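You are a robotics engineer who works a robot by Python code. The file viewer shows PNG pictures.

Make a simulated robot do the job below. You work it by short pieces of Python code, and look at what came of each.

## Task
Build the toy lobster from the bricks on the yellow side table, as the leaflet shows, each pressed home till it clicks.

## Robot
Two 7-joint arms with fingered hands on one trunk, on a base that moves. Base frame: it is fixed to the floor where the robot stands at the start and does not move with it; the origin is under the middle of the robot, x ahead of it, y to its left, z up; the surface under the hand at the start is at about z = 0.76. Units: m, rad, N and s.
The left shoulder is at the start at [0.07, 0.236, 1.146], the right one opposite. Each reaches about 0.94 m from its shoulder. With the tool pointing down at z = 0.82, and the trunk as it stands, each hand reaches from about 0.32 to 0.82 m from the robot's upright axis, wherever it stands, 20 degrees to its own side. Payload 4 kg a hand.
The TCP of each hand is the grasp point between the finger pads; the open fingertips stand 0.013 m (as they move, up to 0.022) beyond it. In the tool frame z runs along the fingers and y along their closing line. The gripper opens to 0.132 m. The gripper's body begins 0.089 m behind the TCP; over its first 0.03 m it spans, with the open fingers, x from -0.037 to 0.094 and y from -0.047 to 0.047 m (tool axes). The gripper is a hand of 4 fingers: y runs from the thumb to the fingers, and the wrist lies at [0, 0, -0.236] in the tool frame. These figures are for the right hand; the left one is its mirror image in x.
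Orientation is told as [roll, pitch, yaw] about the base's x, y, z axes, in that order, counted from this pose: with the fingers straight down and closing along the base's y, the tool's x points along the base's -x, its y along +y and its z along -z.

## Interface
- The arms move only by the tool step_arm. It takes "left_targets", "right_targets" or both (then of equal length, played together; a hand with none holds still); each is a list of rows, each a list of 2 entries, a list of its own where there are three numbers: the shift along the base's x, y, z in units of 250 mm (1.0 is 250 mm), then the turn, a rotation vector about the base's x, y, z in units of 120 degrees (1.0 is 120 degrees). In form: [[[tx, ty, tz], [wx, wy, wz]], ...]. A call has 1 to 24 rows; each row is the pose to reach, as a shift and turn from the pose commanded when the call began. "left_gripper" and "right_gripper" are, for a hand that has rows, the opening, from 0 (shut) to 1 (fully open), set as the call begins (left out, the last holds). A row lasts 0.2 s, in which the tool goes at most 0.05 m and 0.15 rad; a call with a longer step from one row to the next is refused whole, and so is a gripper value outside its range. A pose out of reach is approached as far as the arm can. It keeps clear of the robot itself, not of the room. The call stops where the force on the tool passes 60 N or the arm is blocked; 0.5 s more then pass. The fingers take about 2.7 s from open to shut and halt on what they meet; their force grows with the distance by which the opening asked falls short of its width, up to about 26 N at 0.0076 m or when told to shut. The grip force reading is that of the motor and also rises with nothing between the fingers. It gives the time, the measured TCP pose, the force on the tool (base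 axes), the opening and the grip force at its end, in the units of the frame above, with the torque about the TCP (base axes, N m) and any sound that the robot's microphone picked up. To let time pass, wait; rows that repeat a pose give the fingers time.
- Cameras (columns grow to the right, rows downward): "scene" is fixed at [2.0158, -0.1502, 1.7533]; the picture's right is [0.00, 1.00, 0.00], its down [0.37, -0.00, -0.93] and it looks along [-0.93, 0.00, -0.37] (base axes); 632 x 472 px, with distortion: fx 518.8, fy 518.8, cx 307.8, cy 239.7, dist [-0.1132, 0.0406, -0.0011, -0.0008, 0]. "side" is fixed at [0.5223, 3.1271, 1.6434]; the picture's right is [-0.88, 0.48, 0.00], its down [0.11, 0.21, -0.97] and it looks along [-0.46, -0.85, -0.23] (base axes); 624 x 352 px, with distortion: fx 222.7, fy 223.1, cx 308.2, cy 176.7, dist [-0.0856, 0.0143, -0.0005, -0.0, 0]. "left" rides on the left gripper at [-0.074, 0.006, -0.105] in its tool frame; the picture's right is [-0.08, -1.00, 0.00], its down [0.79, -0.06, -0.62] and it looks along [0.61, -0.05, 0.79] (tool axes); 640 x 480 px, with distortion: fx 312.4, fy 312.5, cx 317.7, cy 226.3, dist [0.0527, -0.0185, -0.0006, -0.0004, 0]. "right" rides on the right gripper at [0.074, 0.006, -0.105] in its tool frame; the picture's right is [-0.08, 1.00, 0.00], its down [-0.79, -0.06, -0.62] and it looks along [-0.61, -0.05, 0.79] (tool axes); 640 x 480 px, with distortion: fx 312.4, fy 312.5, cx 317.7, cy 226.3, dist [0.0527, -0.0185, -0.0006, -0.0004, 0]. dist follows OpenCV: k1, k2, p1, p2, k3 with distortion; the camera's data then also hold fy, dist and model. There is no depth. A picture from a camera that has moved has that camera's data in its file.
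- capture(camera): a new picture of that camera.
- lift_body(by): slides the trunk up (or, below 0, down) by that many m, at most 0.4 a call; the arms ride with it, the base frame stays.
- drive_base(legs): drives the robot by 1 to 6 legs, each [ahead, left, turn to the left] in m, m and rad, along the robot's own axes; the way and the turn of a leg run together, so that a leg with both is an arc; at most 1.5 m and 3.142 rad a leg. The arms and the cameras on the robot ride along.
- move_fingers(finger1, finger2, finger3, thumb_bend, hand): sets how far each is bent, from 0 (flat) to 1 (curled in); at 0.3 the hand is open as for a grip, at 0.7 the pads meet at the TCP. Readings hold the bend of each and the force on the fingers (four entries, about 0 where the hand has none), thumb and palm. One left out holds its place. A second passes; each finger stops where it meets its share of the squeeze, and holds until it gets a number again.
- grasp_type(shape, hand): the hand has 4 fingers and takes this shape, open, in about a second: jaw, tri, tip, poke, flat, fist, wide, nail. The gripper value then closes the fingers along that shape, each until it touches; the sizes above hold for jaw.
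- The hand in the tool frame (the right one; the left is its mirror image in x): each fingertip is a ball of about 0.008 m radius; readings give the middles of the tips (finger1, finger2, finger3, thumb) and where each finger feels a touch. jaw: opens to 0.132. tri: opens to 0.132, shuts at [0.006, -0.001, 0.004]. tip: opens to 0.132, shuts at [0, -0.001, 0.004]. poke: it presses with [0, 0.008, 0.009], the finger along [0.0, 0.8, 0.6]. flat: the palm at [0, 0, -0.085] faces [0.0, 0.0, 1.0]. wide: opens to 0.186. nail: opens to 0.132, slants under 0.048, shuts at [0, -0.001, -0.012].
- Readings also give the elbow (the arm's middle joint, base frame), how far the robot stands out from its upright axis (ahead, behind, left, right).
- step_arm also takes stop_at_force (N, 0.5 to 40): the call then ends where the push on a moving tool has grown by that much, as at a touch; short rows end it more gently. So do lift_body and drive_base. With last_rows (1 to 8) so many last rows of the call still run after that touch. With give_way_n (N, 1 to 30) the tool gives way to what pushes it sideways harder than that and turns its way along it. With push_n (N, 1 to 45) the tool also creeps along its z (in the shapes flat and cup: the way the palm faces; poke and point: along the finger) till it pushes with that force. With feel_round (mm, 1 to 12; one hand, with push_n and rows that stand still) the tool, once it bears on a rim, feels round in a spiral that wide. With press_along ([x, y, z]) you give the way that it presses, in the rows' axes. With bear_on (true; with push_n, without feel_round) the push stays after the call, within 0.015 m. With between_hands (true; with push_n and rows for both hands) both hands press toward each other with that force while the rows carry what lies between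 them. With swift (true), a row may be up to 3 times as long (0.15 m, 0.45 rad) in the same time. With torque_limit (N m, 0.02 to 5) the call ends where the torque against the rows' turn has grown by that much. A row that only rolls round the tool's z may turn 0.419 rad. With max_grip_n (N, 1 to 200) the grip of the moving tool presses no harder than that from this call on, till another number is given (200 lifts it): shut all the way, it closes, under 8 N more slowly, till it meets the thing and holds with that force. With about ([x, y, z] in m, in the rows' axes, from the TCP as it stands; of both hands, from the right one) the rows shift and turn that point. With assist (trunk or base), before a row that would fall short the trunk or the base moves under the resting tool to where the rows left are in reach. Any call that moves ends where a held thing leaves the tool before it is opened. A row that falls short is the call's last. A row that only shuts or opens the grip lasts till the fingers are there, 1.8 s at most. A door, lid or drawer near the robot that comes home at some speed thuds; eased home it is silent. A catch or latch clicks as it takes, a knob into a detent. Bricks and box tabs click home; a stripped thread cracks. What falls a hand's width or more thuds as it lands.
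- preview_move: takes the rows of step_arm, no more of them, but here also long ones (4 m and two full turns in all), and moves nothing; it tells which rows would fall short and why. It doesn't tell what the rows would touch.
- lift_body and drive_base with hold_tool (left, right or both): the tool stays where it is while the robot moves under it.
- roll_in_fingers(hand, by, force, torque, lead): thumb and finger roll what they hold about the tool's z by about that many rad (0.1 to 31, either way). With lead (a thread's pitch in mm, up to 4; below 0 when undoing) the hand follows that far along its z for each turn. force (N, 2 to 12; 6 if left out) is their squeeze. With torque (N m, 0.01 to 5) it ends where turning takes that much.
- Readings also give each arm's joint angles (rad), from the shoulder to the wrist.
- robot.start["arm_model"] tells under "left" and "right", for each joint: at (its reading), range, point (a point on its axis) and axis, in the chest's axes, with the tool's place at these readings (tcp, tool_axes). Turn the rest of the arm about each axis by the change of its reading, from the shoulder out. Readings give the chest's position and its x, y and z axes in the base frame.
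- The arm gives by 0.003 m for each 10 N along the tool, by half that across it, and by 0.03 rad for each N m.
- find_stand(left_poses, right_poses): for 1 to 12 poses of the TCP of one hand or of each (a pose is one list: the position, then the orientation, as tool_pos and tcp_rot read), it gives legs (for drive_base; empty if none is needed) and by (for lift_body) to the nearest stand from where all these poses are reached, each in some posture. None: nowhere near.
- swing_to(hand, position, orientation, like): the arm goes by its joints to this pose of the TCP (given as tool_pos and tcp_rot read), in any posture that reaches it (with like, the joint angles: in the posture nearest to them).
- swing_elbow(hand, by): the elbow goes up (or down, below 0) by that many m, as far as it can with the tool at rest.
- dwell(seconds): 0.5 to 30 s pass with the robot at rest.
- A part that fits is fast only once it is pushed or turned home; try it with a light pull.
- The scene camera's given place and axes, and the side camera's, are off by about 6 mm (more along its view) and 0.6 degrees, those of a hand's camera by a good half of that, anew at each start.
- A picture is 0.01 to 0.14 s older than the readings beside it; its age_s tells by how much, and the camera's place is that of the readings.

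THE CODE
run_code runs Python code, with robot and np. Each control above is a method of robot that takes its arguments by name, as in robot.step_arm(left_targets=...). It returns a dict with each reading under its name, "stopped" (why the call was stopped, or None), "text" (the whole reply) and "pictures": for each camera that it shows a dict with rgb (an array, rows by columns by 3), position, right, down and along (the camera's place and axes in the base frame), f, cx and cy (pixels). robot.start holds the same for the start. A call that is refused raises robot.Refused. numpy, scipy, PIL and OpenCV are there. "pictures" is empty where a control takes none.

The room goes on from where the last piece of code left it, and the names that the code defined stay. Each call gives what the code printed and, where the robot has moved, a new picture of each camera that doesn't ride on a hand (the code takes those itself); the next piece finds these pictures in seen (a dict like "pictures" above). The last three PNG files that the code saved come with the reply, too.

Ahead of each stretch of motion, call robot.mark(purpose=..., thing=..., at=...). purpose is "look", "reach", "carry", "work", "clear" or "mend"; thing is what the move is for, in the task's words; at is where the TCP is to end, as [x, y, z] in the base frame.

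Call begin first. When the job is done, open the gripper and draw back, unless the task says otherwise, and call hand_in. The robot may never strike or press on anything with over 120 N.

Request:
begin()

```text
The code runs in /workdir/runs/start0.
clock: 0.0
left_tool_pos: [0.4059, 0.0579, 1.0761]
left_tcp_rot: [0.002, 0.002, 0.0]
left_contact_force: [-0.1, -0.8, -0.3]
left_moment: [0.01, 0.0, -0.02]
left_grip_width: 0.132
left_finger_force: 0.1
left_shape: jaw
left_bend: [0.3, 0.3, 0.3, 0.3]
left_finger forces: [0.1, 0.0, 0.1, 0.0, 0.1, 0.0]
left_fingertips: [[-0.0223, 0.074, 0.0054], [-0.0001, 0.074, 0.0051], [0.0225, 0.0733, 0.0054], [-0.0008, -0.0753, 0.0039]]
left_joint angles: [2.339, 0.391, -1.677, 1.977, -1.459, 0.724, -1.552]
left_elbow: [0.3088, 0.3405, 1.3752]
right_tool_pos: [0.4635, -0.3711, 1.0487]
right_tcp_rot: [0.0, 0.0, 0.0]
right_contact_force: [-0.6, 0.3, 0.7]
right_moment: [-0.03, -0.02, -0.01]
right_grip_width: 0.1318
right_finger_force: 0.1
right_shape: jaw
right_bend: [0.3, 0.3, 0.3, 0.3]
right_finger forces: [0.0, 0.0, 0.1, 0.0, 0.0, 0.0]
right_fingertips: [[0.0226, 0.0741, 0.0053], [-0.0003, 0.074, 0.0053], [-0.0232, 0.0741, 0.005], [0.0, -0.075, 0.0041]]
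right_joint angles: [-0.274, 2.443, 0.368, 1.92, -1.176, 0.75, 0.799]
right_elbow: [0.1705, -0.4506, 1.4032]
trunk travel left (down, up): [-0.625, 0.315]
robot x, y, heading: [-0.0029, 0.001, -0.001]
stands out: [0.519, 0.288, 0.4, 0.535]
chest position: [0.0036, -0.0016, 1.1454]
chest axes: [[1.0, 0.0, -0.0029], [0.0, 1.0, 0.0009], [0.0029, -0.0009, 1.0]]
at 0 s; pictures: scene, side
```

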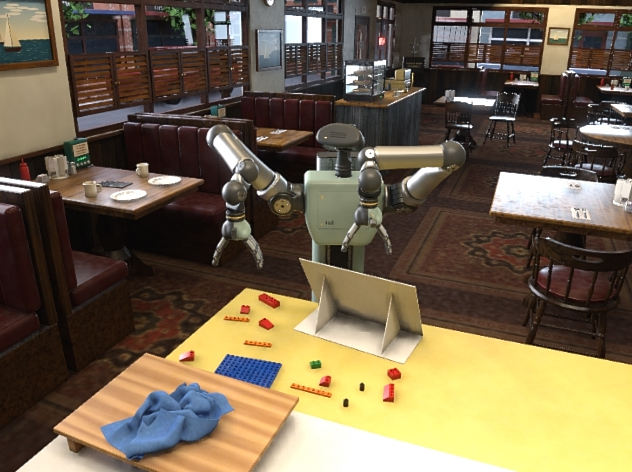

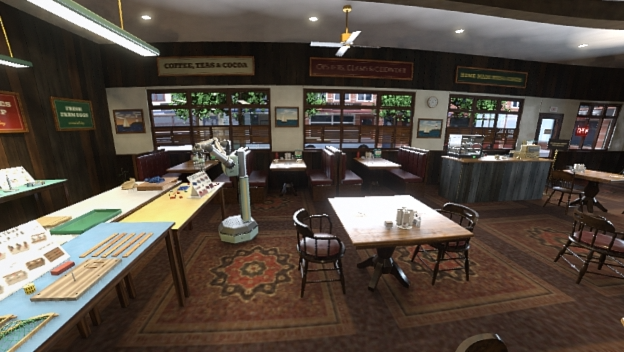

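```python
from PIL import Image
import cv2, json
def save(p,name,scale=1,crop=None):
    im=Image.fromarray(np.asarray(p['rgb']).astype(np.uint8))
    if crop: im=im.crop(crop)
    if scale!=1: im=im.resize((int(im.width*scale),int(im.height*scale)),Image.LANCZOS)
    im.save(name)
print(robot.start.keys())
print(robot.start['arm_model'])
L=robot.capture(camera='left'); R=robot.capture(camera='right')
print(L.keys())
print(L['text'])
pl=L['pictures']['left']; pr=R['pictures']['right']
print({k:v for k,v in pl.items() if k!='rgb'})
print({k:v for k,v in pr.items() if k!='rgb'})
save(pl,'l.png',1.5); save(pr,'r.png',1.5)
save(robot.start['pictures']['scene'],'s.png',4,(160,240,440,430))
```

```text
dict_keys(['stopped', 'text', 'clock', 'left_tool_pos', 'left_tcp_rot', 'left_contact_force', 'left_moment', 'left_grip_width', 'left_finger_force', 'left_shape', 'left_bend', 'left_finger forces', 'left_fingertips', 'left_joint angles', 'left_elbow', 'right_tool_pos', 'right_tcp_rot', 'right_contact_force', 'right_moment', 'right_grip_width', 'right_finger_force', 'right_shape', 'right_bend', 'right_finger forces', 'right_fingertips', 'right_joint angles', 'right_elbow', 'trunk travel left (down, up)', 'robot x, y, heading', 'stands out', 'chest position', 'chest axes', 'pictures', 'arm_model'])
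{'left': {'at': [2.33857, 0.39026, -1.67796, 1.97676, -1.45997, 0.72379, -1.55247], 'range': [[-1.15192, 2.96706], [-0.40143, 2.56563], [-2.56563, 2.56563], [0.03491, 2.51327], [-1.46608, 1.46608], [-2.00713, 2.00713], [-3.00197, 3.00197]], 'point': [[0.0667, 0.1633, 0.0003], [0.0667, 0.2366, 0.0003], [0.1358, 0.2763, 0.0674], [0.308, 0.3401, 0.2298], [0.347, 0.0609, 0.2278], [0.3992, 0.0599, 0.1692], [0.3995, 0.0598, 0.1142]], 'axis': [[0.0, -1.0, 0.0009], [-0.6966, 0.0007, 0.7174], [-0.6635, -0.381, -0.6439], [0.6635, 0.0982, -0.7417], [-0.7461, 0.0131, -0.6657], [0.0181, 0.9998, -0.0006], [-0.0045, 0.0007, 1.0]], 'slides': [False, False, False, False, False, False, False], 'tcp': [0.4003, 0.0597, -0.0671], 'tool_axes': [[-1.0, -0.0003, -0.0045], [-0.0003, 1.0, -0.0007], [0.0045, -0.0007, -1.0]]}, 'right': {'at': [-0.27454, 2.44311, 0.36826, 1.91916, -1.17583, 0.74962, 0.79919], 'range': [[-1.15192, 2.96706], [-0.40143, 2.56563], [-2.56563, 2.56563], [0.03491, 2.51327], [-1.46608, 1.46608], [-2.00713, 2.00713], [-3.00197, 3.00197]], 'point': [[0.0667, -0.1612, 0.0006], [0.0667, -0.2344, 0.0007], [0.0881, -0.3014, 0.0776], [0.1682, -0.4489, 0.2563], [0.4179, -0.3309, 0.1999], [0.4566, -0.3682, 0.1427], [0.4568, -0.3683, 0.0877]], 'axis': [[0.0, -1.0, 0.0009], [-0.9633, 0.0003, 0.2683], [0.2055, -0.6424, 0.7383], [-0.1859, 0.715, 0.6739], [0.5211, -0.5097, 0.6846], [0.6973, 0.7168, 0.0029], [0.0051, -0.001, -1.0]], 'slides': [False, False, False, False, False, False, False], 'tcp': [0.4578, -0.3685, -0.0936], 'tool_axes': [[-1.0, 0.0001, -0.0051], [0.0001, 1.0, -0.001], [0.0051, -0.001, -1.0]]}}
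dict_keys(['stopped', 'text', 'taken', 'pictures'])
taken
{'position': array([0.4825, 0.0622, 1.181 ]), 'right': array([ 0.0751, -0.9972, -0.    ]), 'down': array([-0.7846, -0.0592,  0.6173]), 'along': array([-0.6155, -0.0463, -0.7868]), 'f': 312.4, 'cx': 317.7, 'cy': 226.3, 'fy': 312.5, 'dist': array([ 0.0527, -0.0185, -0.0006, -0.0004,  0.    ]), 'model': 'radial', 'age_s': 0.103}
{'position': array([ 0.3894, -0.3651,  1.1535]), 'right': array([7.660e-02, 9.971e-01, 3.000e-04]), 'down': array([ 0.7847, -0.0605,  0.6169]), 'along': array([ 0.6151, -0.047 , -0.7871]), 'f': 312.4, 'cx': 317.7, 'cy': 226.3, 'fy': 312.5, 'dist': array([ 0.0527, -0.0185, -0.0006, -0.0004,  0.    ]), 'model': 'radial', 'age_s': 0.083}
at 0 s; pictures: l.png, r.png, s.png
```

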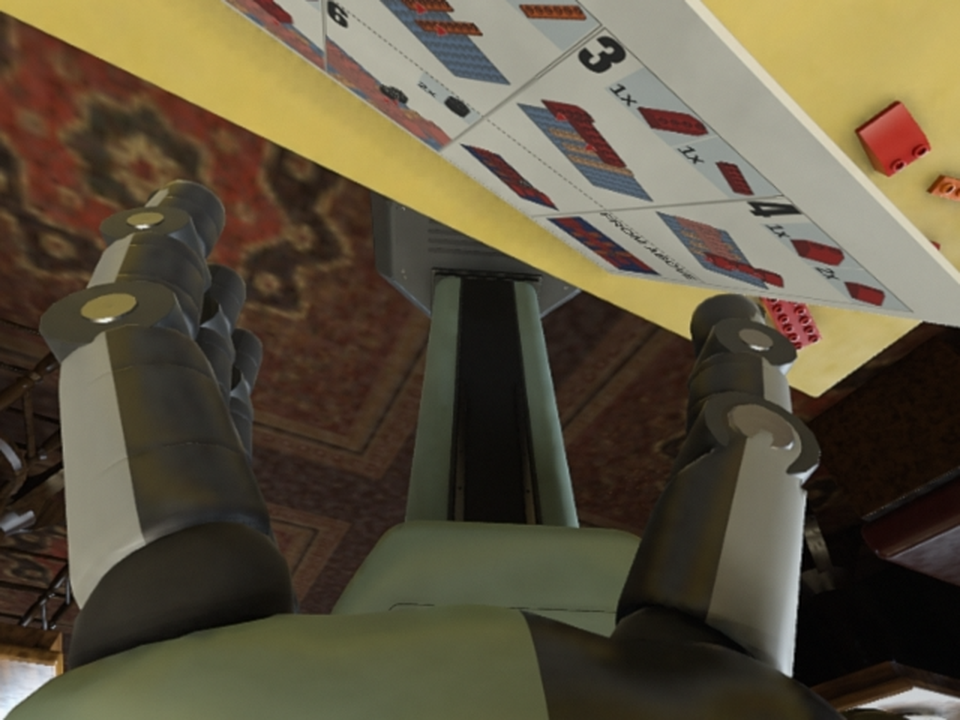

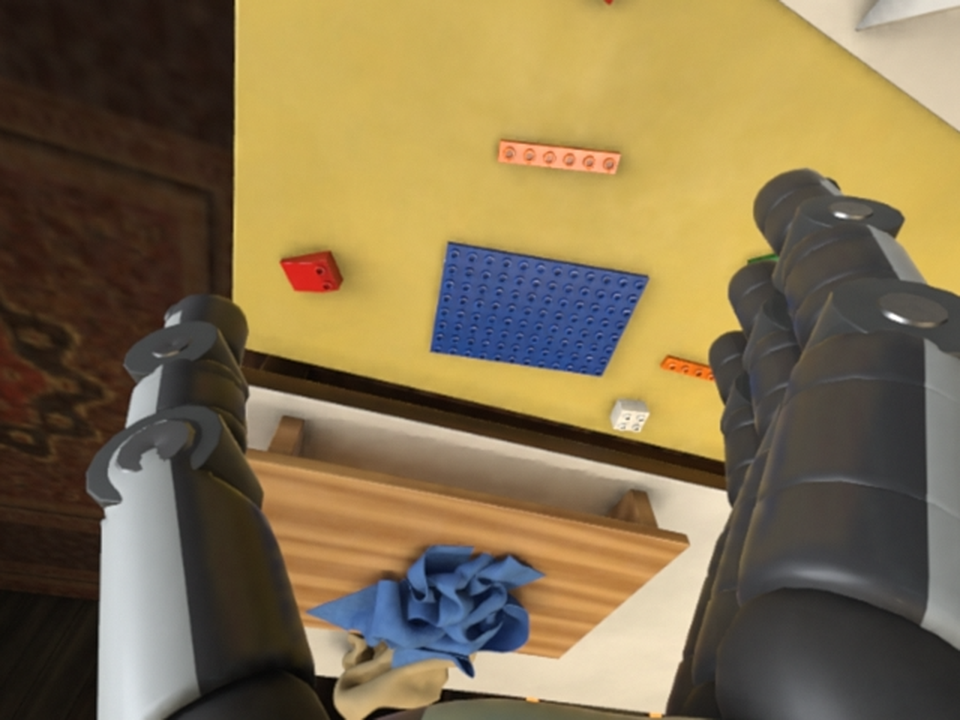

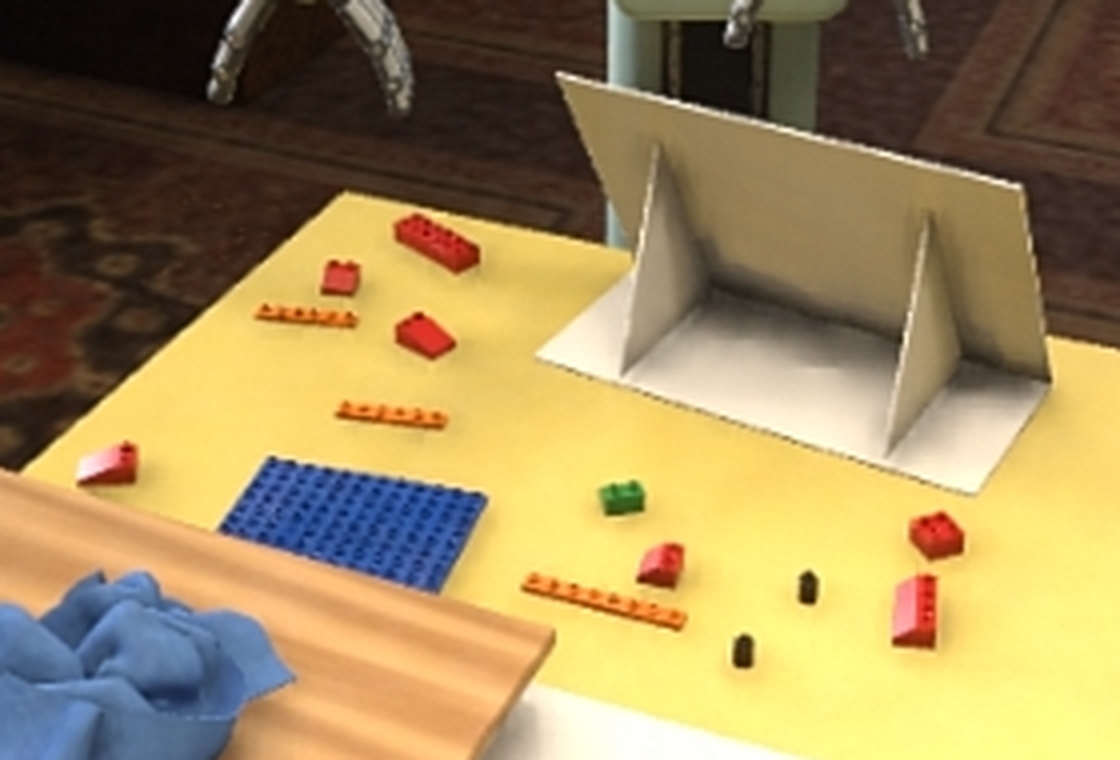

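```python
from scipy.spatial.transform import Rotation as Rot
def Kof(p): return np.array([[p['f'],0,p['cx']],[0,p.get('fy',p['f']),p['cy']],[0,0,1.]])
def Rof(p): return np.array([p['right'],p['down'],p['along']],float)
def ray(p,uv):
    uv=np.array(uv,float).reshape(-1,1,2)
    n=cv2.undistortPointsIter(uv,Kof(p),np.array(p['dist'],float),None,None,(3,50,1e-9)).reshape(-1,2)
    d=np.c_[n,np.ones(len(n))]@Rof(p)
    return d
def bp(p,uv,z):
    d=ray(p,uv); o=np.array(p['position'])
    t=(z-o[2])/d[:,2]
    r=o+d*t[:,None]
    return r[0] if np.ndim(uv)==1 else r
def proj(p,X):
    X=np.array(X,float); one=X.ndim==1
    Xc=(X.reshape(-1,3)-p['position'])@Rof(p).T
    uv,_=cv2.projectPoints(Xc,np.zeros(3),np.zeros(3),Kof(p),np.array(p['dist'],float))
    uv=uv.reshape(-1,2)
    return uv[0] if one else uv
def tri(obs):
    A=np.zeros((3,3));b=np.zeros(3)
    for p,uv in obs:
        d=ray(p,uv)[0]; d/=np.linalg.norm(d); M=np.eye(3)-np.outer(d,d)
        A+=M;b+=M@np.array(p['position'])
    X=np.linalg.solve(A,b)
    return X,[np.round(proj(p,X)-uv,1) for p,uv in obs]
np.set_printoptions(precision=4,suppress=True)
ps=robot.start['pictures']['scene']; pside=robot.start['pictures']['side']
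S=lambda u,v:(160+u/4-0.375,240+v/4-0.375)
Rr=lambda u,v:(u/1.5-0.17,v/1.5-0.17)
print('plate corner',tri([(ps,S(268,459)),(pr,Rr(447,242))]))
print('plate corner',tri([(ps,S(487,495)),(pr,Rr(649,276))]))
print('orange',tri([(ps,S(340,410)),(pr,Rr(500,150))]))
print('orange',tri([(ps,S(445,420)),(pr,Rr(620,162))]))
print('table corner',tri([(ps,S(345,192)),(pl,Rr(812,397))]))
print('leaflet top R',tri([(ps,S(557,73)),(pl,Rr(960,322))]))
for n,uv in dict(tc=(345,192),base1=(537,356),base2=(975,492),base3=(1050,383),b2x6=(437,245),s1=(341,280),o1=(306,318),s2=(425,338),o2=(391,415),s3=(108,468),pl1=(268,459),pl2=(487,495),green=(622,500),s4=(661,568),o3=(604,600),k1=(808,590),k2=(742,653),r22=(936,538),s5=(916,615)).items():
    print(n,bp(ps,S(*uv),0.765))
save(pside,'side.png',5,(130,130,290,260))
```

```text
plate corner (array([ 0.5725, -0.41  ,  0.7802]), [array([1.5, 0.2]), array([-3.8,  0.8])])
plate corner (array([ 0.6201, -0.229 ,  0.7802]), [array([ 0.9, -0.3]), array([-2.5,  0.3])])
orange (array([ 0.4992, -0.3595,  0.7818]), [array([ 1.1, -0. ]), array([-3.3,  0.7])])
orange (array([ 0.5151, -0.2684,  0.7834]), [array([ 1.1, -0.3]), array([-3.6,  0.8])])
table corner (array([ 0.082 , -0.3973,  0.7652]), [array([1.7, 3.3]), array([6.3, 7.2])])
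leaflet top R (array([ 0.3663, -0.1694,  1.0216]), [array([2.3, 4.5]), array([23.9, 21.7])])
tc [ 0.0509 -0.408   0.765 ]
base1 [ 0.3825 -0.1973  0.765 ]
base2 [0.5994 0.1659 0.765 ]
base3 [0.4335 0.2618 0.765 ]
b2x6 [ 0.169  -0.3026  0.765 ]
s1 [ 0.2413 -0.3914  0.765 ]
o1 [ 0.3147 -0.4164  0.765 ]
s2 [ 0.3508 -0.3016  0.765 ]
o2 [ 0.481  -0.3218  0.765 ]
s3 [ 0.5645 -0.5514  0.765 ]
pl1 [ 0.5493 -0.4193  0.765 ]
pl2 [ 0.6    -0.2332  0.765 ]
green [ 0.6071 -0.1233  0.765 ]
s4 [ 0.6975 -0.0945  0.765 ]
o3 [ 0.7368 -0.1388  0.765 ]
k1 [0.726  0.0166 0.765 ]
k2 [ 0.7994 -0.0387  0.765 ]
r22 [0.6615 0.1243 0.765 ]
s5 [0.7575 0.0947 0.765 ]
at 0 s; pictures: side.png
```

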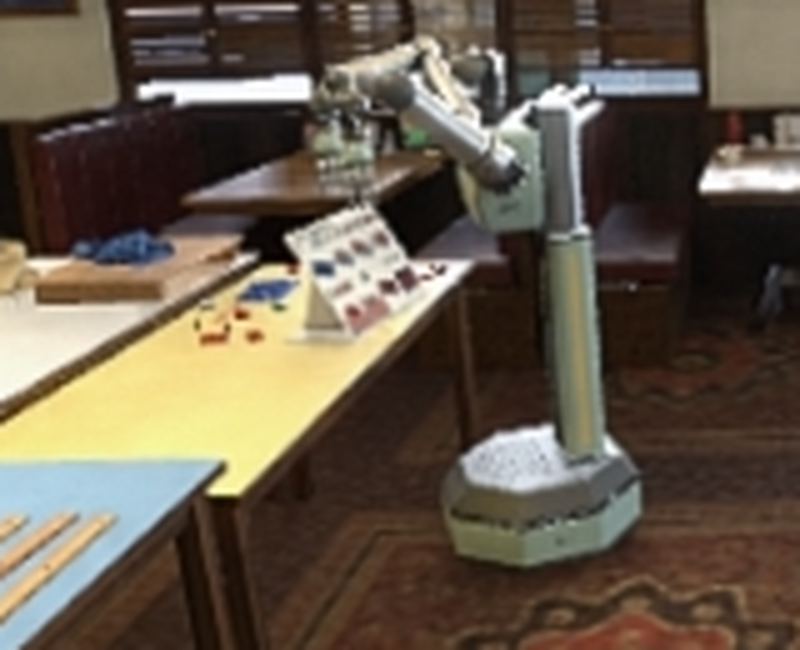

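```python
zt=0.765
b1=bp(ps,S(537,356),zt); b2=bp(ps,S(975,492),zt); b3=bp(ps,S(1050,383),zt)
ew=(b2-b1); W=np.linalg.norm(ew); ew/=W; print(W,ew,np.degrees(np.arctan2(ew[1],ew[0])))
en=np.array([ew[1],-ew[0],0]); print('depth',(b2-b3)@en,(b2-b3)@ew)
# top corner left lies in the vertical plane through b3 with normal ew
def hit(p,uv,P0,n):
    d=ray(p,uv)[0];o=np.array(p['position']);return o+d*((P0-o)@n)/(d@n)
tl=hit(ps,S(1022,186),b3,ew); tr=hit(ps,S(557,73),b1,ew); print(tl,tr)
for uv in [(697,0),(960,290),(915,312),(760,295),(620,275),(225,0)]:
    print(uv,bp(pl,Rr(*uv),zt),bp(pl,Rr(*uv),1.0))
save(pl,'l.png',3,(140,0,640,230))
```

```text
0.4230854273270278 [0.5127 0.8585 0.    ] 59.153677974851924
depth 0.1916578004151942 0.0028106618743065984
[0.5477 0.1935 1.0189] [ 0.3499 -0.1778  1.0316]
(697, 0) [ 0.4728 -0.0946  0.765 ] [ 0.4783 -0.006   1.    ]
(960, 290) [ 0.2571 -0.4447  0.765 ] [ 0.3844 -0.1584  1.    ]
(915, 312) [ 0.2281 -0.4178  0.765 ] [ 0.3718 -0.1466  1.    ]
(760, 295) [ 0.2375 -0.25    0.765 ] [ 0.3759 -0.0736  1.    ]
(620, 275) [ 0.251  -0.1007  0.765 ] [ 0.3818 -0.0087  1.    ]
(225, 0) [0.4473 0.2377 0.765 ] [0.4672 0.1386 1.    ]
at 0 s; pictures: l.png
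```

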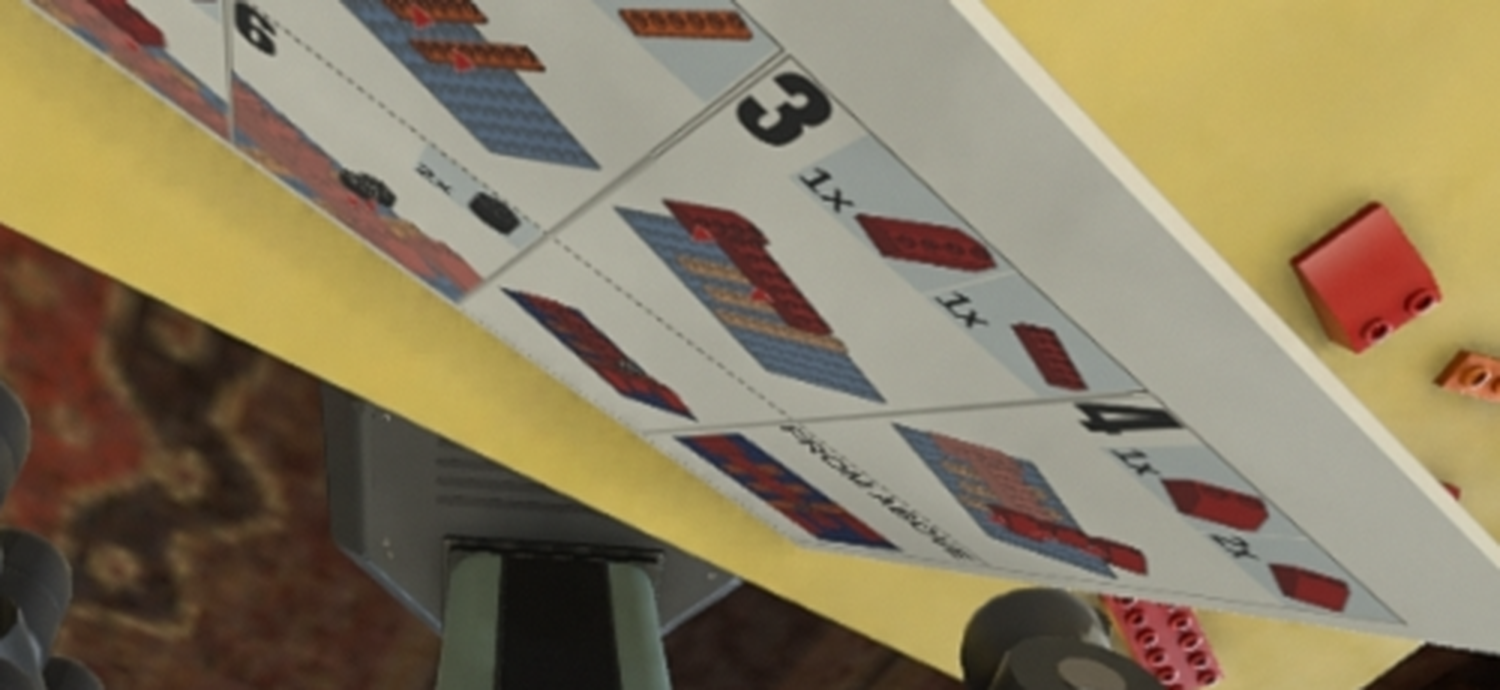

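```python
R0=np.diag([-1.,1,-1])
def rpy2R(r): return Rot.from_euler('xyz',r).as_matrix()@R0
def R2rpy(R): return Rot.from_matrix(R@R0.T).as_euler('xyz')
def Rz(a): return Rot.from_euler('z',a).as_matrix()
def Ry(a): return Rot.from_euler('y',a).as_matrix()
def Rx(a): return Rot.from_euler('x',a).as_matrix()
D=np.radians
state=dict(robot.start)
def pose(h): return np.array(state[h+'_tool_pos'],float), rpy2R(state[h+'_tcp_rot'])
def row(p0,Ra,p,Rb): return [((p-p0)/0.25).tolist(),(Rot.from_matrix(Rb@Ra.T).as_rotvec()/D(120)).tolist()]
CAM={'left':np.array([-0.074,0.006,-0.105]),'right':np.array([0.074,0.006,-0.105])}
for uv in [(247,288),(300,298),(440,324),(631,358),(170,354)]:
    print(uv,bp(ps,uv,0.765))
print(bp(pl,[Rr(0,22),Rr(340,175),Rr(812,397)],0.765))
print(bp(pr,[Rr(236,0),Rr(232,290),Rr(245,348),Rr(725,462)],0.765))
p0,Ra=pose('left')
for cam,pitch,yaw in [((0.20,0.17,1.03),-90,-31),((0.22,0.2,1.05),-85,-35),((0.25,0.22,1.1),-75,-40)]:
    Rb=Rz(D(yaw))@Ry(D(pitch))@R0
    p=np.array(cam)-Rb@CAM['left']
    print(p,p-Rb[:,2]*0.236)
    r=robot.preview_move(left_targets=[row(p0,Ra,p,Rb)]); print(r['text'])
    r=robot.find_stand(left_poses=[list(p)+list(R2rpy(Rb))]); print(r['text'])
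```

```text
(247, 288) [ 0.0544 -0.4028  0.765 ]
(300, 298) [ 0.1443 -0.1778  0.765 ]
(440, 324) [0.3558 0.3449 0.765 ]
(631, 358) [0.6016 0.9515 0.765 ]
(170, 354) [ 0.5501 -0.6111  0.765 ]
[[ 0.4203  0.401   0.765 ]
 [ 0.3311  0.1712  0.765 ]
 [ 0.099  -0.3768  0.765 ]]
[[ 0.3974 -0.5247  0.765 ]
 [ 0.6146 -0.618   0.765 ]
 [ 0.6854 -0.633   0.765 ]
 [ 0.9193 -0.082   0.765 ]]
[0.2869 0.1108 0.956 ] [0.0846 0.2323 0.956 ]
left hand would fall short: row 1 (row 1: joint 4, 5 at its end (1 is at the shoulder); short by 0.131 m and 1.204 rad; the last pose is in reach with the trunk moved by 0.1 m; with assist the robot looks for a place from which the rows are in reach)
left fingertips at the last pose, as now bent (base frame): [[0.329, 0.172, 0.979], [0.329, 0.172, 0.956], [0.329, 0.172, 0.933], [0.251, 0.044, 0.956]]
solution.py:74: UserWarning: Gimbal lock detected. Setting third angle to zero since it is not possible to uniquely determine all angles.
legs: []
by: 0.1
[0.297  0.1388 0.9671] [0.1044 0.2736 0.9877]
left hand would fall short: row 1 (row 1: joint 4, 5 at its end (1 is at the shoulder); short by 0.127 m and 1.152 rad; the last pose is in reach with the trunk moved by 0.15 m; with assist the robot looks for a place from which the rows are in reach)
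left fingertips at the last pose, as now bent (base frame): [[0.345, 0.196, 0.99], [0.343, 0.197, 0.967], [0.342, 0.198, 0.944], [0.256, 0.075, 0.967]]
legs: []
by: 0.2
[0.3092 0.1625 1.0013] [0.1345 0.3091 1.0624]
left hand would fall short: row 1 (row 1: joint 4 at its end (1 is at the shoulder); short by 0.112 m and 1.012 rad; the last pose is in reach with the trunk moved by 0.2 m; with assist the robot looks for a place from which the rows are in reach)
left fingertips at the last pose, as now bent (base frame): [[0.365, 0.213, 1.022], [0.36, 0.217, 1.0], [0.356, 0.221, 0.978], [0.263, 0.103, 1.001]]
legs: []
by: 0.2
at 0 s; pictures: scene, side
```

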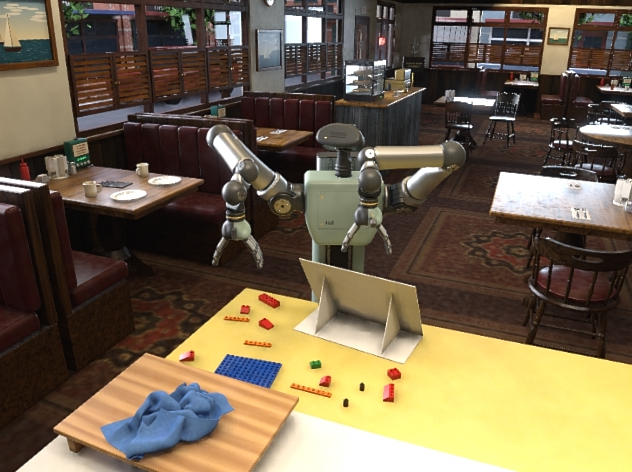

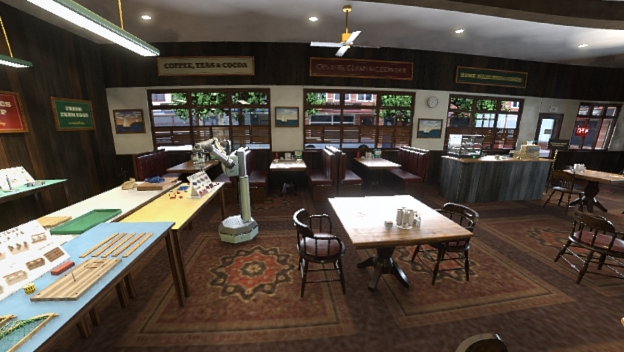

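```python
from scipy.optimize import least_squares
AM=robot.start['arm_model']
def fk(h,q,chest=None,cax=None):
    m=AM[h]; Rr_=np.eye(3); t=np.zeros(3); pts=[]
    for i in range(7):
        a=np.array(m['axis'][i]);a=a/np.linalg.norm(a); c=np.array(m['point'][i])
        pts.append(Rr_@c+t)
        Ri=Rot.from_rotvec(a*(q[i]-m['at'][i])).as_matrix()
        t=Rr_@(c-Ri@c)+t; Rr_=Rr_@Ri
    p=Rr_@np.array(m['tcp'])+t; Rt=Rr_@np.array(m['tool_axes']).T
    if chest is None: chest=np.array(state['chest position']); cax=np.array(state['chest axes']).T
    return cax@p+chest, cax@Rt, np.array(pts)@cax.T+chest
def ik(h,p,R,q0,chest,cax,w=0.01):
    rg=np.array(AM[h]['range'])
    def f(q):
        pp,RR,_=fk(h,q,chest,cax)
        return np.r_[(pp-p)*5,Rot.from_matrix(RR@R.T).as_rotvec(),w*(q-q0)]
    s=least_squares(f,np.clip(q0,rg[:,0]+1e-3,rg[:,1]-1e-3),bounds=(rg[:,0],rg[:,1]))
    e=f(s.x); return s.x,np.linalg.norm(e[:3])/5,np.linalg.norm(e[3:6])
for h in ['left','right']:
    print(fk(h,np.array(state[h+'_joint angles']))[0],state[h+'_tool_pos'])
def interp(p0,Ra,p1,Rb,n):
    rv=Rot.from_matrix(Rb@Ra.T).as_rotvec()
    return [(p0+(p1-p0)*s,Rot.from_rotvec(rv*s).as_matrix()@Ra) for s in np.arange(1,n+1)/n]
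p0,Ra=pose('left')
for lift in [0.15,0.2,0.25,0.3]:
  for cam,pitch,yaw in [((0.20,0.17,1.03),-85,-31)]:
    ch=np.array(state['chest position'])+[0,0,lift]
    Rb=Rz(D(yaw))@Ry(D(pitch))@R0; p=np.array(cam)-Rb@CAM['left']
    q=np.array(state['left_joint angles'])
    print('lift',lift)
    for k,(pp,RR) in enumerate(interp(p0+[0,0,lift],Ra,p,Rb,12)):
        q,e1,e2=ik('left',pp,RR,q,ch,np.eye(3))
        if k%3==2: print(q.round(2),round(e1,3),round(e2,3),fk('left',q,ch,np.eye(3))[2][3].round(2))
    # preview emulating lifted trunk
    rows=[row(p0,Ra,pp-[0,0,lift],RR) for pp,RR in interp(p0+[0,0,lift],Ra,p,Rb,14)]
    print(robot.preview_move(left_targets=rows)['text'])
```

```text
[0.4036 0.0578 1.0776] [0.4059, 0.0579, 1.0761]
[ 0.4608 -0.37    1.0501] [0.4635, -0.3711, 1.0487]
lift 0.15
[ 2.16  0.53 -1.48  2.51 -1.42  0.24 -1.21] 0.0 0.002 [0.33 0.38 1.47]
[ 2.06  0.28 -1.66  2.51 -1.47 -0.08 -1.09] 0.058 0.316 [0.37 0.3  1.45]
[ 1.18  0.5  -2.18  2.51 -1.35 -2.01 -1.5 ] 0.083 0.051 [0.36 0.38 1.16]
[ 1.39  0.25 -2.57  2.51 -1.03 -2.01 -1.52] 0.062 0.386 [0.4  0.3  1.21]
left hand would fall short: row 4, 5, 6, 7, 8, 9, 10, 11, 12, 13, 14 (row 4: joint 4 at its end (1 is at the shoulder); short by 0.013 m and 0.07 rad; another posture of the arm reaches the last pose; with assist the robot looks for a place from which the rows are in reach)
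left fingertips at the last pose, as now bent (base frame): [[0.325, 0.175, 0.82], [0.323, 0.176, 0.797], [0.321, 0.177, 0.774], [0.245, 0.048, 0.797]]
lift 0.2
[ 2.08  0.52 -1.45  2.51 -1.47  0.2  -1.21] 0.002 0.01 [0.34 0.38 1.51]
[ 2.01  0.2  -1.76  2.51 -1.47 -0.21 -1.01] 0.059 0.303 [0.39 0.27 1.49]
[ 1.42  0.24 -2.57  2.51 -0.89 -2.01 -1.51] 0.055 0.012 [0.4  0.3  1.27]
[ 1.32  0.27 -2.57  2.49 -1.07 -2.01 -1.51] 0.041 0.44 [0.39 0.31 1.24]
left hand would fall short: row 4, 5, 6, 7, 8, 9, 10, 11, 12, 13, 14 (row 4: joint 4, 5 at its end (1 is at the shoulder); short by 0.016 m and 0.07 rad; another posture of the arm reaches the last pose; with assist the robot looks for a place from which the rows are in reach)
left fingertips at the last pose, as now bent (base frame): [[0.325, 0.175, 0.77], [0.323, 0.176, 0.747], [0.321, 0.177, 0.724], [0.245, 0.048, 0.747]]
lift 0.25
[ 2.06  0.51 -1.48  2.51 -1.47  0.16 -1.2 ] 0.003 0.017 [0.35 0.38 1.55]
[ 1.97  0.1  -1.88  2.51 -1.47 -0.36 -0.89] 0.059 0.277 [0.39 0.24 1.52]
[ 1.37  0.27 -2.57  2.51 -0.94 -2.01 -1.5 ] 0.026 0.035 [0.4  0.31 1.3 ]
[ 1.19  0.23 -2.57  2.31 -1.12 -2.01 -1.43] 0.042 0.458 [0.38 0.3  1.24]
left hand would fall short: row 4, 5, 6, 7, 8, 9, 10, 11, 12, 13, 14 (row 4: joint 4 at its end (1 is at the shoulder); short by 0.021 m and 0.087 rad; another posture of the arm reaches the last pose; with assist the robot looks for a place from which the rows are in reach)
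left fingertips at the last pose, as now bent (base frame): [[0.325, 0.175, 0.72], [0.323, 0.176, 0.697], [0.321, 0.177, 0.674], [0.245, 0.048, 0.697]]
lift 0.3
[ 2.03  0.5  -1.5   2.51 -1.47  0.13 -1.2 ] 0.004 0.023 [0.36 0.37 1.59]
[ 1.94 -0.06 -2.04  2.51 -1.47 -0.54 -0.7 ] 0.059 0.232 [0.4  0.19 1.56]
[ 1.32  0.29 -2.57  2.49 -0.99 -2.01 -1.47] 0.007 0.071 [0.39 0.32 1.34]
[ 1.06  0.19 -2.57  2.12 -1.18 -2.01 -1.33] 0.041 0.469 [0.36 0.28 1.26]
left hand would fall short: row 4, 5, 6, 7, 8, 9, 10, 11, 12, 13, 14 (row 4: joint 4, 5 at its end (1 is at the shoulder); short by 0.023 m and 0.087 rad; another posture of the arm reaches the last pose; with assist the robot looks for a place from which the rows are in reach)
left fingertips at the last pose, as now bent (base frame): [[0.325, 0.175, 0.67], [0.323, 0.176, 0.647], [0.321, 0.177, 0.624], [0.245, 0.048, 0.647]]
at 0 s; pictures: scene, side
```

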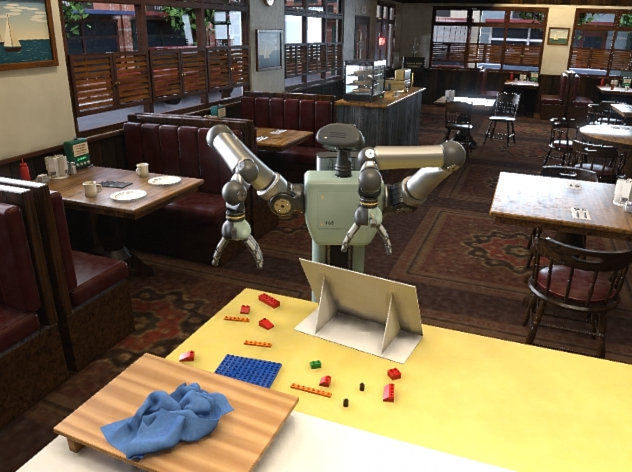

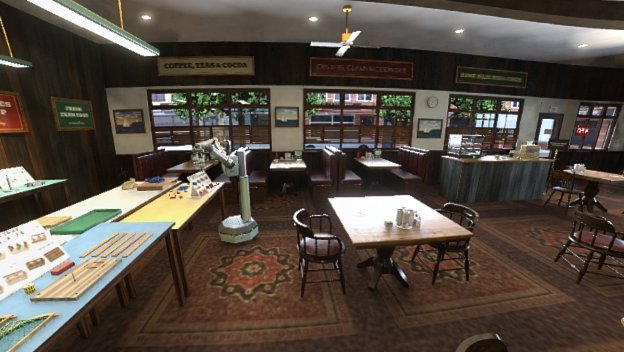

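```python
def upd(r,show=True,h='right'):
    global state
    state={**state,**{k:v for k,v in r.items() if k!='pictures'}}
    if show:
        print('t',r.get('clock'),'stop',r.get('stopped'),'pos',r.get(h+'_tool_pos'),'rot',r.get(h+'_tcp_rot'),'F',r.get(h+'_contact_force'),'M',r.get(h+'_moment'),'w',r.get(h+'_grip_width'),'ff',r.get(h+'_finger_force'))
    return r
robot.mark(purpose='look',thing='leaflet',at=[0.26,0.0,0.95])
r=upd(robot.lift_body(by=0.12))
r=upd(robot.drive_base(legs=[[-0.229,0.284,D(-22)]]))
print(r['text'])
pr1=robot.capture(camera='right')['pictures']['right']; save(pr1,'r.png',1.5)
pl1=robot.capture(camera='left')['pictures']['left']; save(pl1,'l.png',1.5)
```

```text
t 2.0 stop None pos [0.4652, -0.3707, 1.1677] rot [0.001, 0.002, 0.0] F [-0.6, -0.5, 0.3] M [-0.01, 0.01, -0.01] w 0.1318 ff 0.1
t 5.0 stop None pos [0.1177, -0.1999, 1.1687] rot [0.002, 0.002, -0.401] F [-0.2, -0.2, 0.1] M [0.02, 0.03, 0.02] w 0.1318 ff 0.0
clock: 5.0
left_tool_pos: [0.2306, 0.2155, 1.1965]
left_tcp_rot: [0.002, 0.003, -0.399]
left_contact_force: [0.1, -0.5, 0.2]
left_moment: [0.0, 0.01, -0.03]
left_grip_width: 0.132
left_finger_force: 0.2
left_shape: jaw
left_bend: [0.3, 0.3, 0.3, 0.3]
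left_finger forces: [0.0, 0.1, 0.0, 0.0, 0.1, 0.0]
left_fingertips: [[-0.0223, 0.074, 0.0054], [-0.0001, 0.074, 0.0051], [0.0225, 0.0733, 0.0054], [-0.0008, -0.0753, 0.0039]]
left_joint angles: [2.337, 0.389, -1.677, 1.976, -1.463, 0.724, -1.553]
left_elbow: [0.2514, 0.5097, 1.4954]
right_tool_pos: [0.1177, -0.1999, 1.1687]
right_tcp_rot: [0.002, 0.002, -0.401]
right_contact_force: [-0.2, -0.2, 0.1]
right_moment: [0.02, 0.03, 0.02]
right_grip_width: 0.1318
right_finger_force: 0.0
right_shape: jaw
right_bend: [0.3, 0.3, 0.3, 0.3]
right_finger forces: [0.1, 0.1, 0.0, 0.0, 0.0, 0.0]
right_fingertips: [[0.0226, 0.0741, 0.0053], [-0.0003, 0.074, 0.0053], [-0.0232, 0.0741, 0.005], [0.0, -0.075, 0.0041]]
right_joint angles: [-0.276, 2.443, 0.367, 1.918, -1.175, 0.75, 0.799]
right_elbow: [-0.1829, -0.1566, 1.5182]
trunk travel left (down, up): [-0.745, 0.195]
robot x, y, heading: [-0.1667, 0.3228, -0.406]
stands out: [0.519, 0.288, 0.4, 0.534]
chest position: [-0.1641, 0.3193, 1.2659]
chest axes: [[0.9208, -0.39, -0.0026], [0.39, 0.9208, 0.0007], [0.0022, -0.0016, 1.0]]
at 5 s; pictures: scene, side, r.png, l.png
```

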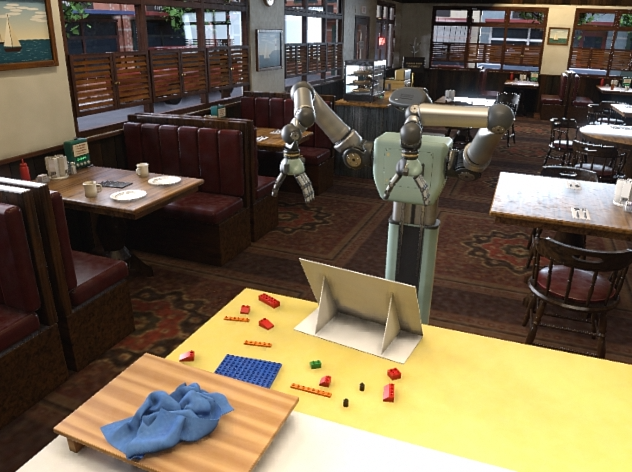

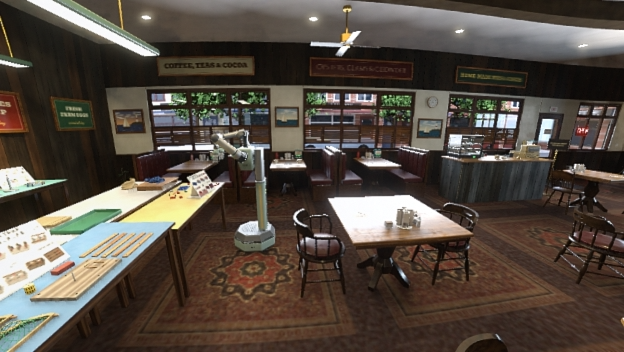

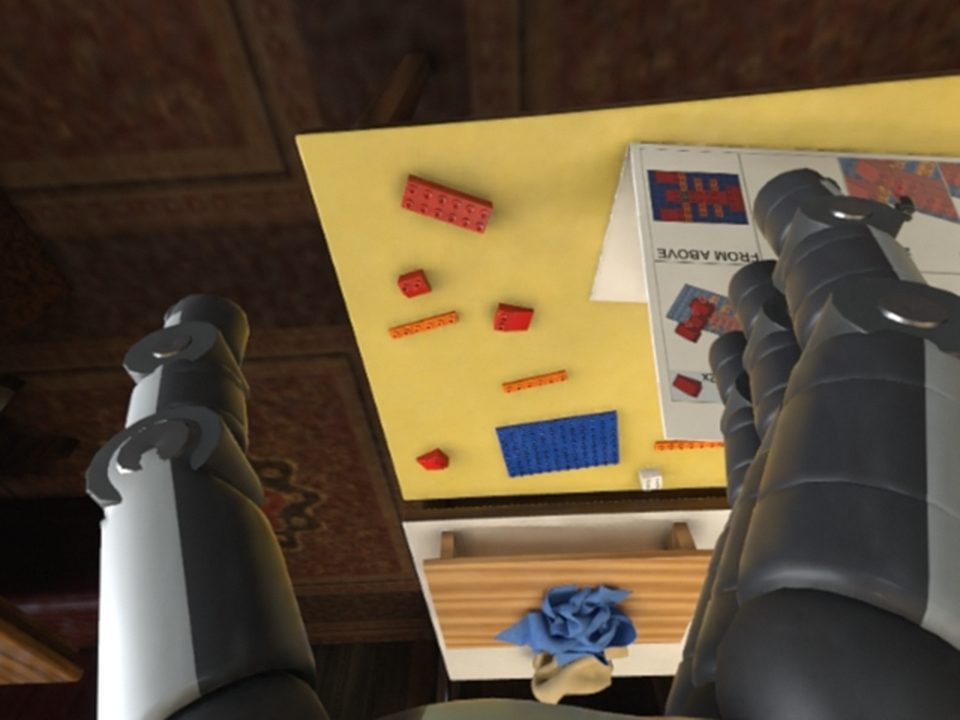

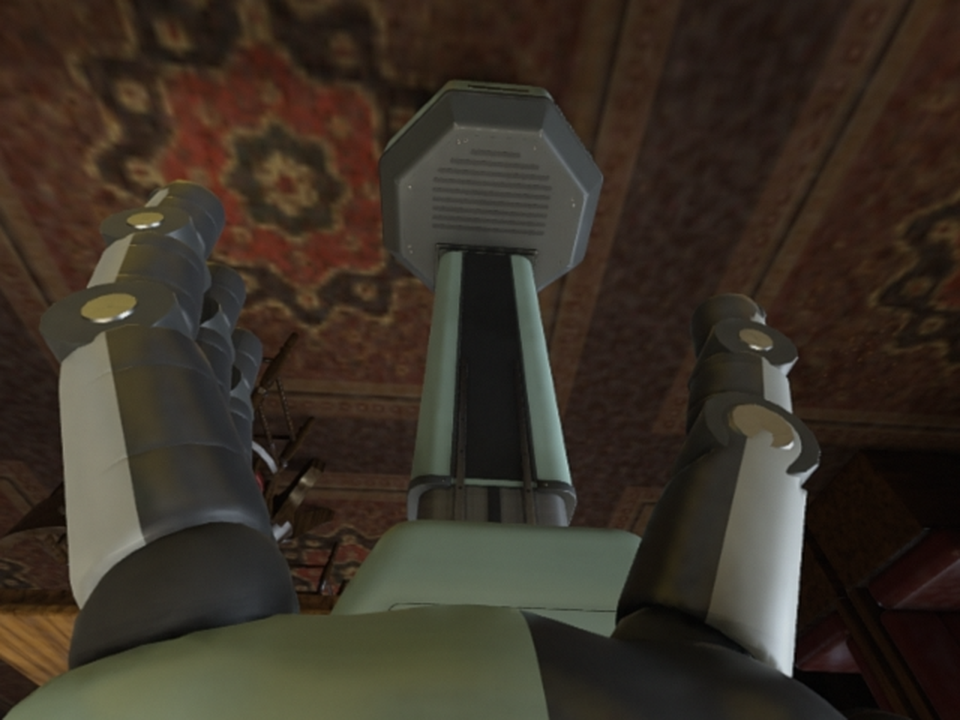

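```python
print('corner',tri([(pr1,Rr(297,135)),(pl,Rr(812,397)),(ps,S(345,192))]))
print('base1',tri([(pr1,Rr(590,300)),(ps,S(537,356))]))
print('topR',tri([(pr1,Rr(665,438)),(ps,S(557,73))]))
print('plate',tri([(pr1,Rr(497,428)),(pr,Rr(447,242))]),tri([(pr1,Rr(616,411)),(pr,Rr(649,276))]))
print('botR',bp(pr1,Rr(632,143),0.77),bp(pr1,Rr(950,158),0.77))
def path(p0,Ra,wps,vmax=0.045,wmax=0.135,ease=True,nmin=2):
    """wps: list of (p,R); returns evenly timed poses along a corner-rounded path"""
    P=[np.array(p0)]+[np.array(w[0],float) for w in wps]; RR=[Ra]+[w[1] for w in wps]
    seg=[max(np.linalg.norm(P[i+1]-P[i])/vmax,np.linalg.norm(Rot.from_matrix(RR[i+1]@RR[i].T).as_rotvec())/wmax,1e-6) for i in range(len(wps))]
    cum=np.r_[0,np.cumsum(seg)]; T=cum[-1]
    n=max(nmin,int(np.ceil(T+(1.0 if ease else 0))))
    w=np.ones(n)
    if ease and n>=3: w[0]=0.6; w[-1]=0.4
    ss=np.cumsum(w)/w.sum()*T
    out=[]
    for s in ss:
        i=min(np.searchsorted(cum,s-1e-9)-1,len(seg)-1); i=max(i,0); f=(s-cum[i])/seg[i]
        rv=Rot.from_matrix(RR[i+1]@RR[i].T).as_rotvec()
        out.append((P[i]+(P[i+1]-P[i])*f,Rot.from_rotvec(rv*f).as_matrix()@RR[i]))
    return out
def rows_for(h,wps,**k):
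    p0,Ra=pose(h); return [row(p0,Ra,p,R) for p,R in path(p0,Ra,wps,**k)]
def pad(a,b):
    n=max(len(a),len(b)); return a+[a[-1]]*(n-len(a)), b+[b[-1]]*(n-len(b))
eu=np.array([0.513,0.859,0]); ev=np.array([0.859,-0.513,0]); ez=np.array([0,0,1.])
def lookpose(u,v,z,pitch,yaw=-31+4):
    R=Rz(D(yaw))@Ry(D(pitch))@R0
    return u*eu+v*ev+z*ez-R@CAM['right'],R
A=lookpose(0.13,0.115,1.0,-25); B=lookpose(0.33,0.115,1.0,-25)
print(A[0],B[0])
hd=state['robot x, y, heading']; 
def body2base(x,y,z): 
    hd=state['robot x, y, heading']; return Rz(hd[2])@np.array([x,y,z])+[hd[0],hd[1],0]
park=(body2base(0.33,0.52,1.15),Rz(hd[2]+D(50))@R0)
ra,la=pad(rows_for('right',[A]),rows_for('left',[park]))
print(len(ra),robot.preview_move(right_targets=ra,left_targets=la)['text'])
ra,la=pad(rows_for('right',[A,B]),rows_for('left',[park]))
print(len(ra),robot.preview_move(right_targets=ra,left_targets=la)['text'])
```

```text
corner (array([ 0.0846, -0.3934,  0.766 ]), [array([-3. ,  1.9]), array([5.2, 6.5]), array([2.6, 3.4])])
base1 (array([ 0.4028, -0.1921,  0.7771]), [array([-2.3,  1. ]), array([1.3, 0.1])])
topR (array([ 0.3624, -0.1722,  1.037 ]), [array([-4.8,  1.5]), array([1.5, 0. ])])
plate (array([ 0.5844, -0.4061,  0.7565]), [array([-0.7, -0.2]), array([1. , 0.6])]) (array([ 0.6304, -0.2196,  0.7619]), [array([0.3, 0.2]), array([-0.4, -0.5])])
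botR [ 0.2459 -0.089   0.77  ] [0.412  0.1907 0.77  ]
[ 0.262  -0.0033  0.9361] [0.3646 0.1685 0.9361]
12 left hand would fall short: row 7, 8, 9, 10, 11, 12 (row 7: joint 1, 5 at its end (1 is at the shoulder); short by 0.008 m and 0.017 rad; another posture of the arm reaches the last pose; with assist the robot looks for a place from which the rows are in reach)
right hand would fall short: row 8, 9, 10, 11, 12 (row 8: joint 1, 2 at its end (1 is at the shoulder); short by 0.021 m and 0.035 rad; another posture of the arm reaches the last pose; with assist the robot looks for a place from which the rows are in reach)
left fingertips at the last pose, as now bent (base frame): [[0.328, 0.749, 1.145], [0.308, 0.738, 1.145], [0.287, 0.728, 1.145], [0.375, 0.604, 1.146]]
right fingertips at the last pose, as now bent (base frame): [[0.277, 0.072, 0.922], [0.296, 0.062, 0.932], [0.314, 0.053, 0.942], [0.228, -0.07, 0.933]]
13 left hand would fall short: row 7, 8, 9, 10, 11, 12, 13 (row 7: joint 1, 5 at its end (1 is at the shoulder); short by 0.008 m and 0.017 rad; another posture of the arm reaches the last pose; with assist the robot looks for a place from which the rows are in reach)
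right hand would fall short: row 8, 9, 10, 11, 12, 13 (row 8: joint 1, 2 at its end (1 is at the shoulder); short by 0.04 m and 0.052 rad; another posture of the arm reaches the last pose; with assist the robot looks for a place from which the rows are in reach)
left fingertips at the last pose, as now bent (base frame): [[0.328, 0.749, 1.145], [0.308, 0.738, 1.145], [0.287, 0.728, 1.145], [0.375, 0.604, 1.146]]
right fingertips at the last pose, as now bent (base frame): [[0.38, 0.243, 0.922], [0.398, 0.234, 0.932], [0.417, 0.224, 0.942], [0.33, 0.101, 0.933]]
at 5 s; pictures: scene, side
```

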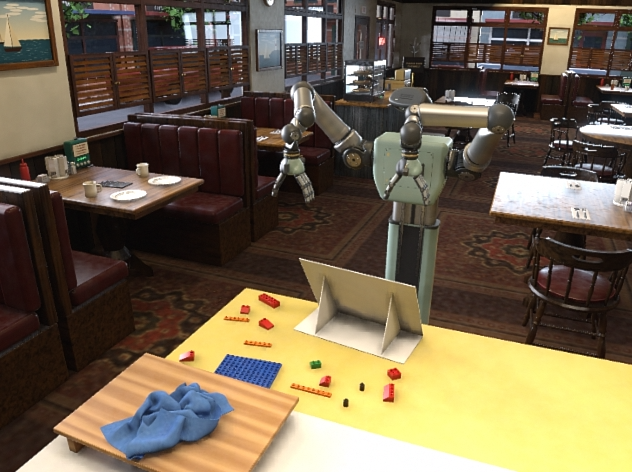

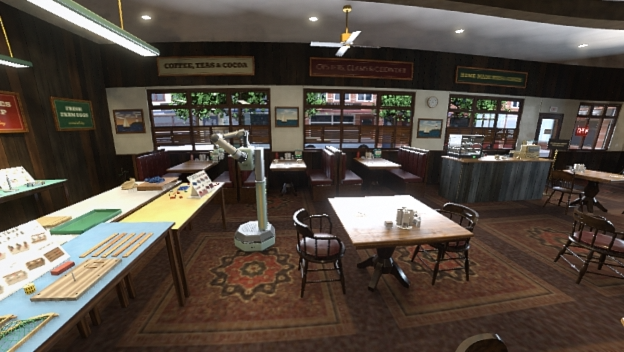

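```python
rng=np.random.default_rng(0)
def iks(h,p,R,chest,cax,n=40):
    rg=np.array(AM[h]['range']); out=[]
    mid=rg.mean(1); half=(rg[:,1]-rg[:,0])/2
    for _ in range(n):
        q0=mid+half*rng.uniform(-0.8,0.8,7)
        def f(q):
            pp,RR,_=fk(h,q,chest,cax)
            return np.r_[(pp-p)*5,Rot.from_matrix(RR@R.T).as_rotvec(),0.02*((q-mid)/half)**4]
        s=least_squares(f,q0,bounds=(rg[:,0],rg[:,1]),max_nfev=60)
        e=f(s.x)
        if np.linalg.norm(e[:6])<0.01:
            if not any(np.linalg.norm(s.x-o)<0.5 for o in out): out.append(s.x)
    return out
ch=np.array(state['chest position']); cax=np.array(state['chest axes']).T
for nm,P in [('A',A),('B',B)]:
    for q in iks('right',P[0],P[1],ch,cax,12): print(nm,q.round(2),fk('right',q,ch,cax)[2][3].round(2))
ch2=np.array([0.2,0.15,1.266]); cax2=Rz(D(-22))
for nm,p in dict(plate=(0.67,-0.33,0.8),b26=(0.19,-0.29,0.8),s5=(0.77,0.1,0.8),s3=(0.59,-0.54,0.8)).items():
    for q in iks('right',np.array(p),Rz(D(-15))@R0,ch2,cax2,10): print(nm,q.round(2),fk('right',q,ch2,cax2)[2][3].round(2))
```

```text
A [ 0.24  0.19 -0.47  2.16  0.16 -1.93 -1.15] [-0.11 -0.01  0.94]
A [ 1.89  0.49 -2.1   2.12 -1.14 -0.38  1.64] [ 0.04 -0.17  1.35]
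B [ 0.59 -0.04 -0.92  1.74  0.24 -1.89 -0.83] [0.01 0.03 0.99]
B [ 1.86 -0.1  -2.03  1.63 -1.16 -0.17  1.79] [0.14 0.   1.35]
plate [ 1.49  0.51 -1.98  1.13 -1.13  0.12  0.54] [ 0.41 -0.35  1.23]
plate [ 1.62 -0.33  2.28  1.19  0.93  0.28  2.08] [ 0.52 -0.14  1.26]
plate [ 0.5   0.03  0.05  1.32  0.01 -1.82 -1.76] [ 0.35 -0.18  0.98]
plate [ 1.21 -0.4   1.37  0.98  1.44 -0.3   2.49] [ 0.5  -0.11  1.16]
b26 [ 0.23  1.84 -1.31  2.43 -0.56 -0.49  0.24] [ 0.04 -0.41  1.33]
b26 [ 1.53  0.2   2.29  2.41  1.08 -0.54  0.53] [ 0.45 -0.3   1.23]
s3 [ 1.41  0.63 -2.    0.6  -1.15  0.35 -0.05] [ 0.38 -0.37  1.21]
s3 [1.44 0.24 2.14 0.61 1.14 0.36 2.06] [ 0.44 -0.31  1.21]
s3 [ 1.15  0.22  0.79  0.33  1.32 -0.92  2.77] [ 0.43 -0.3   1.15]
at 5 s; pictures: none, as the robot has not moved
```

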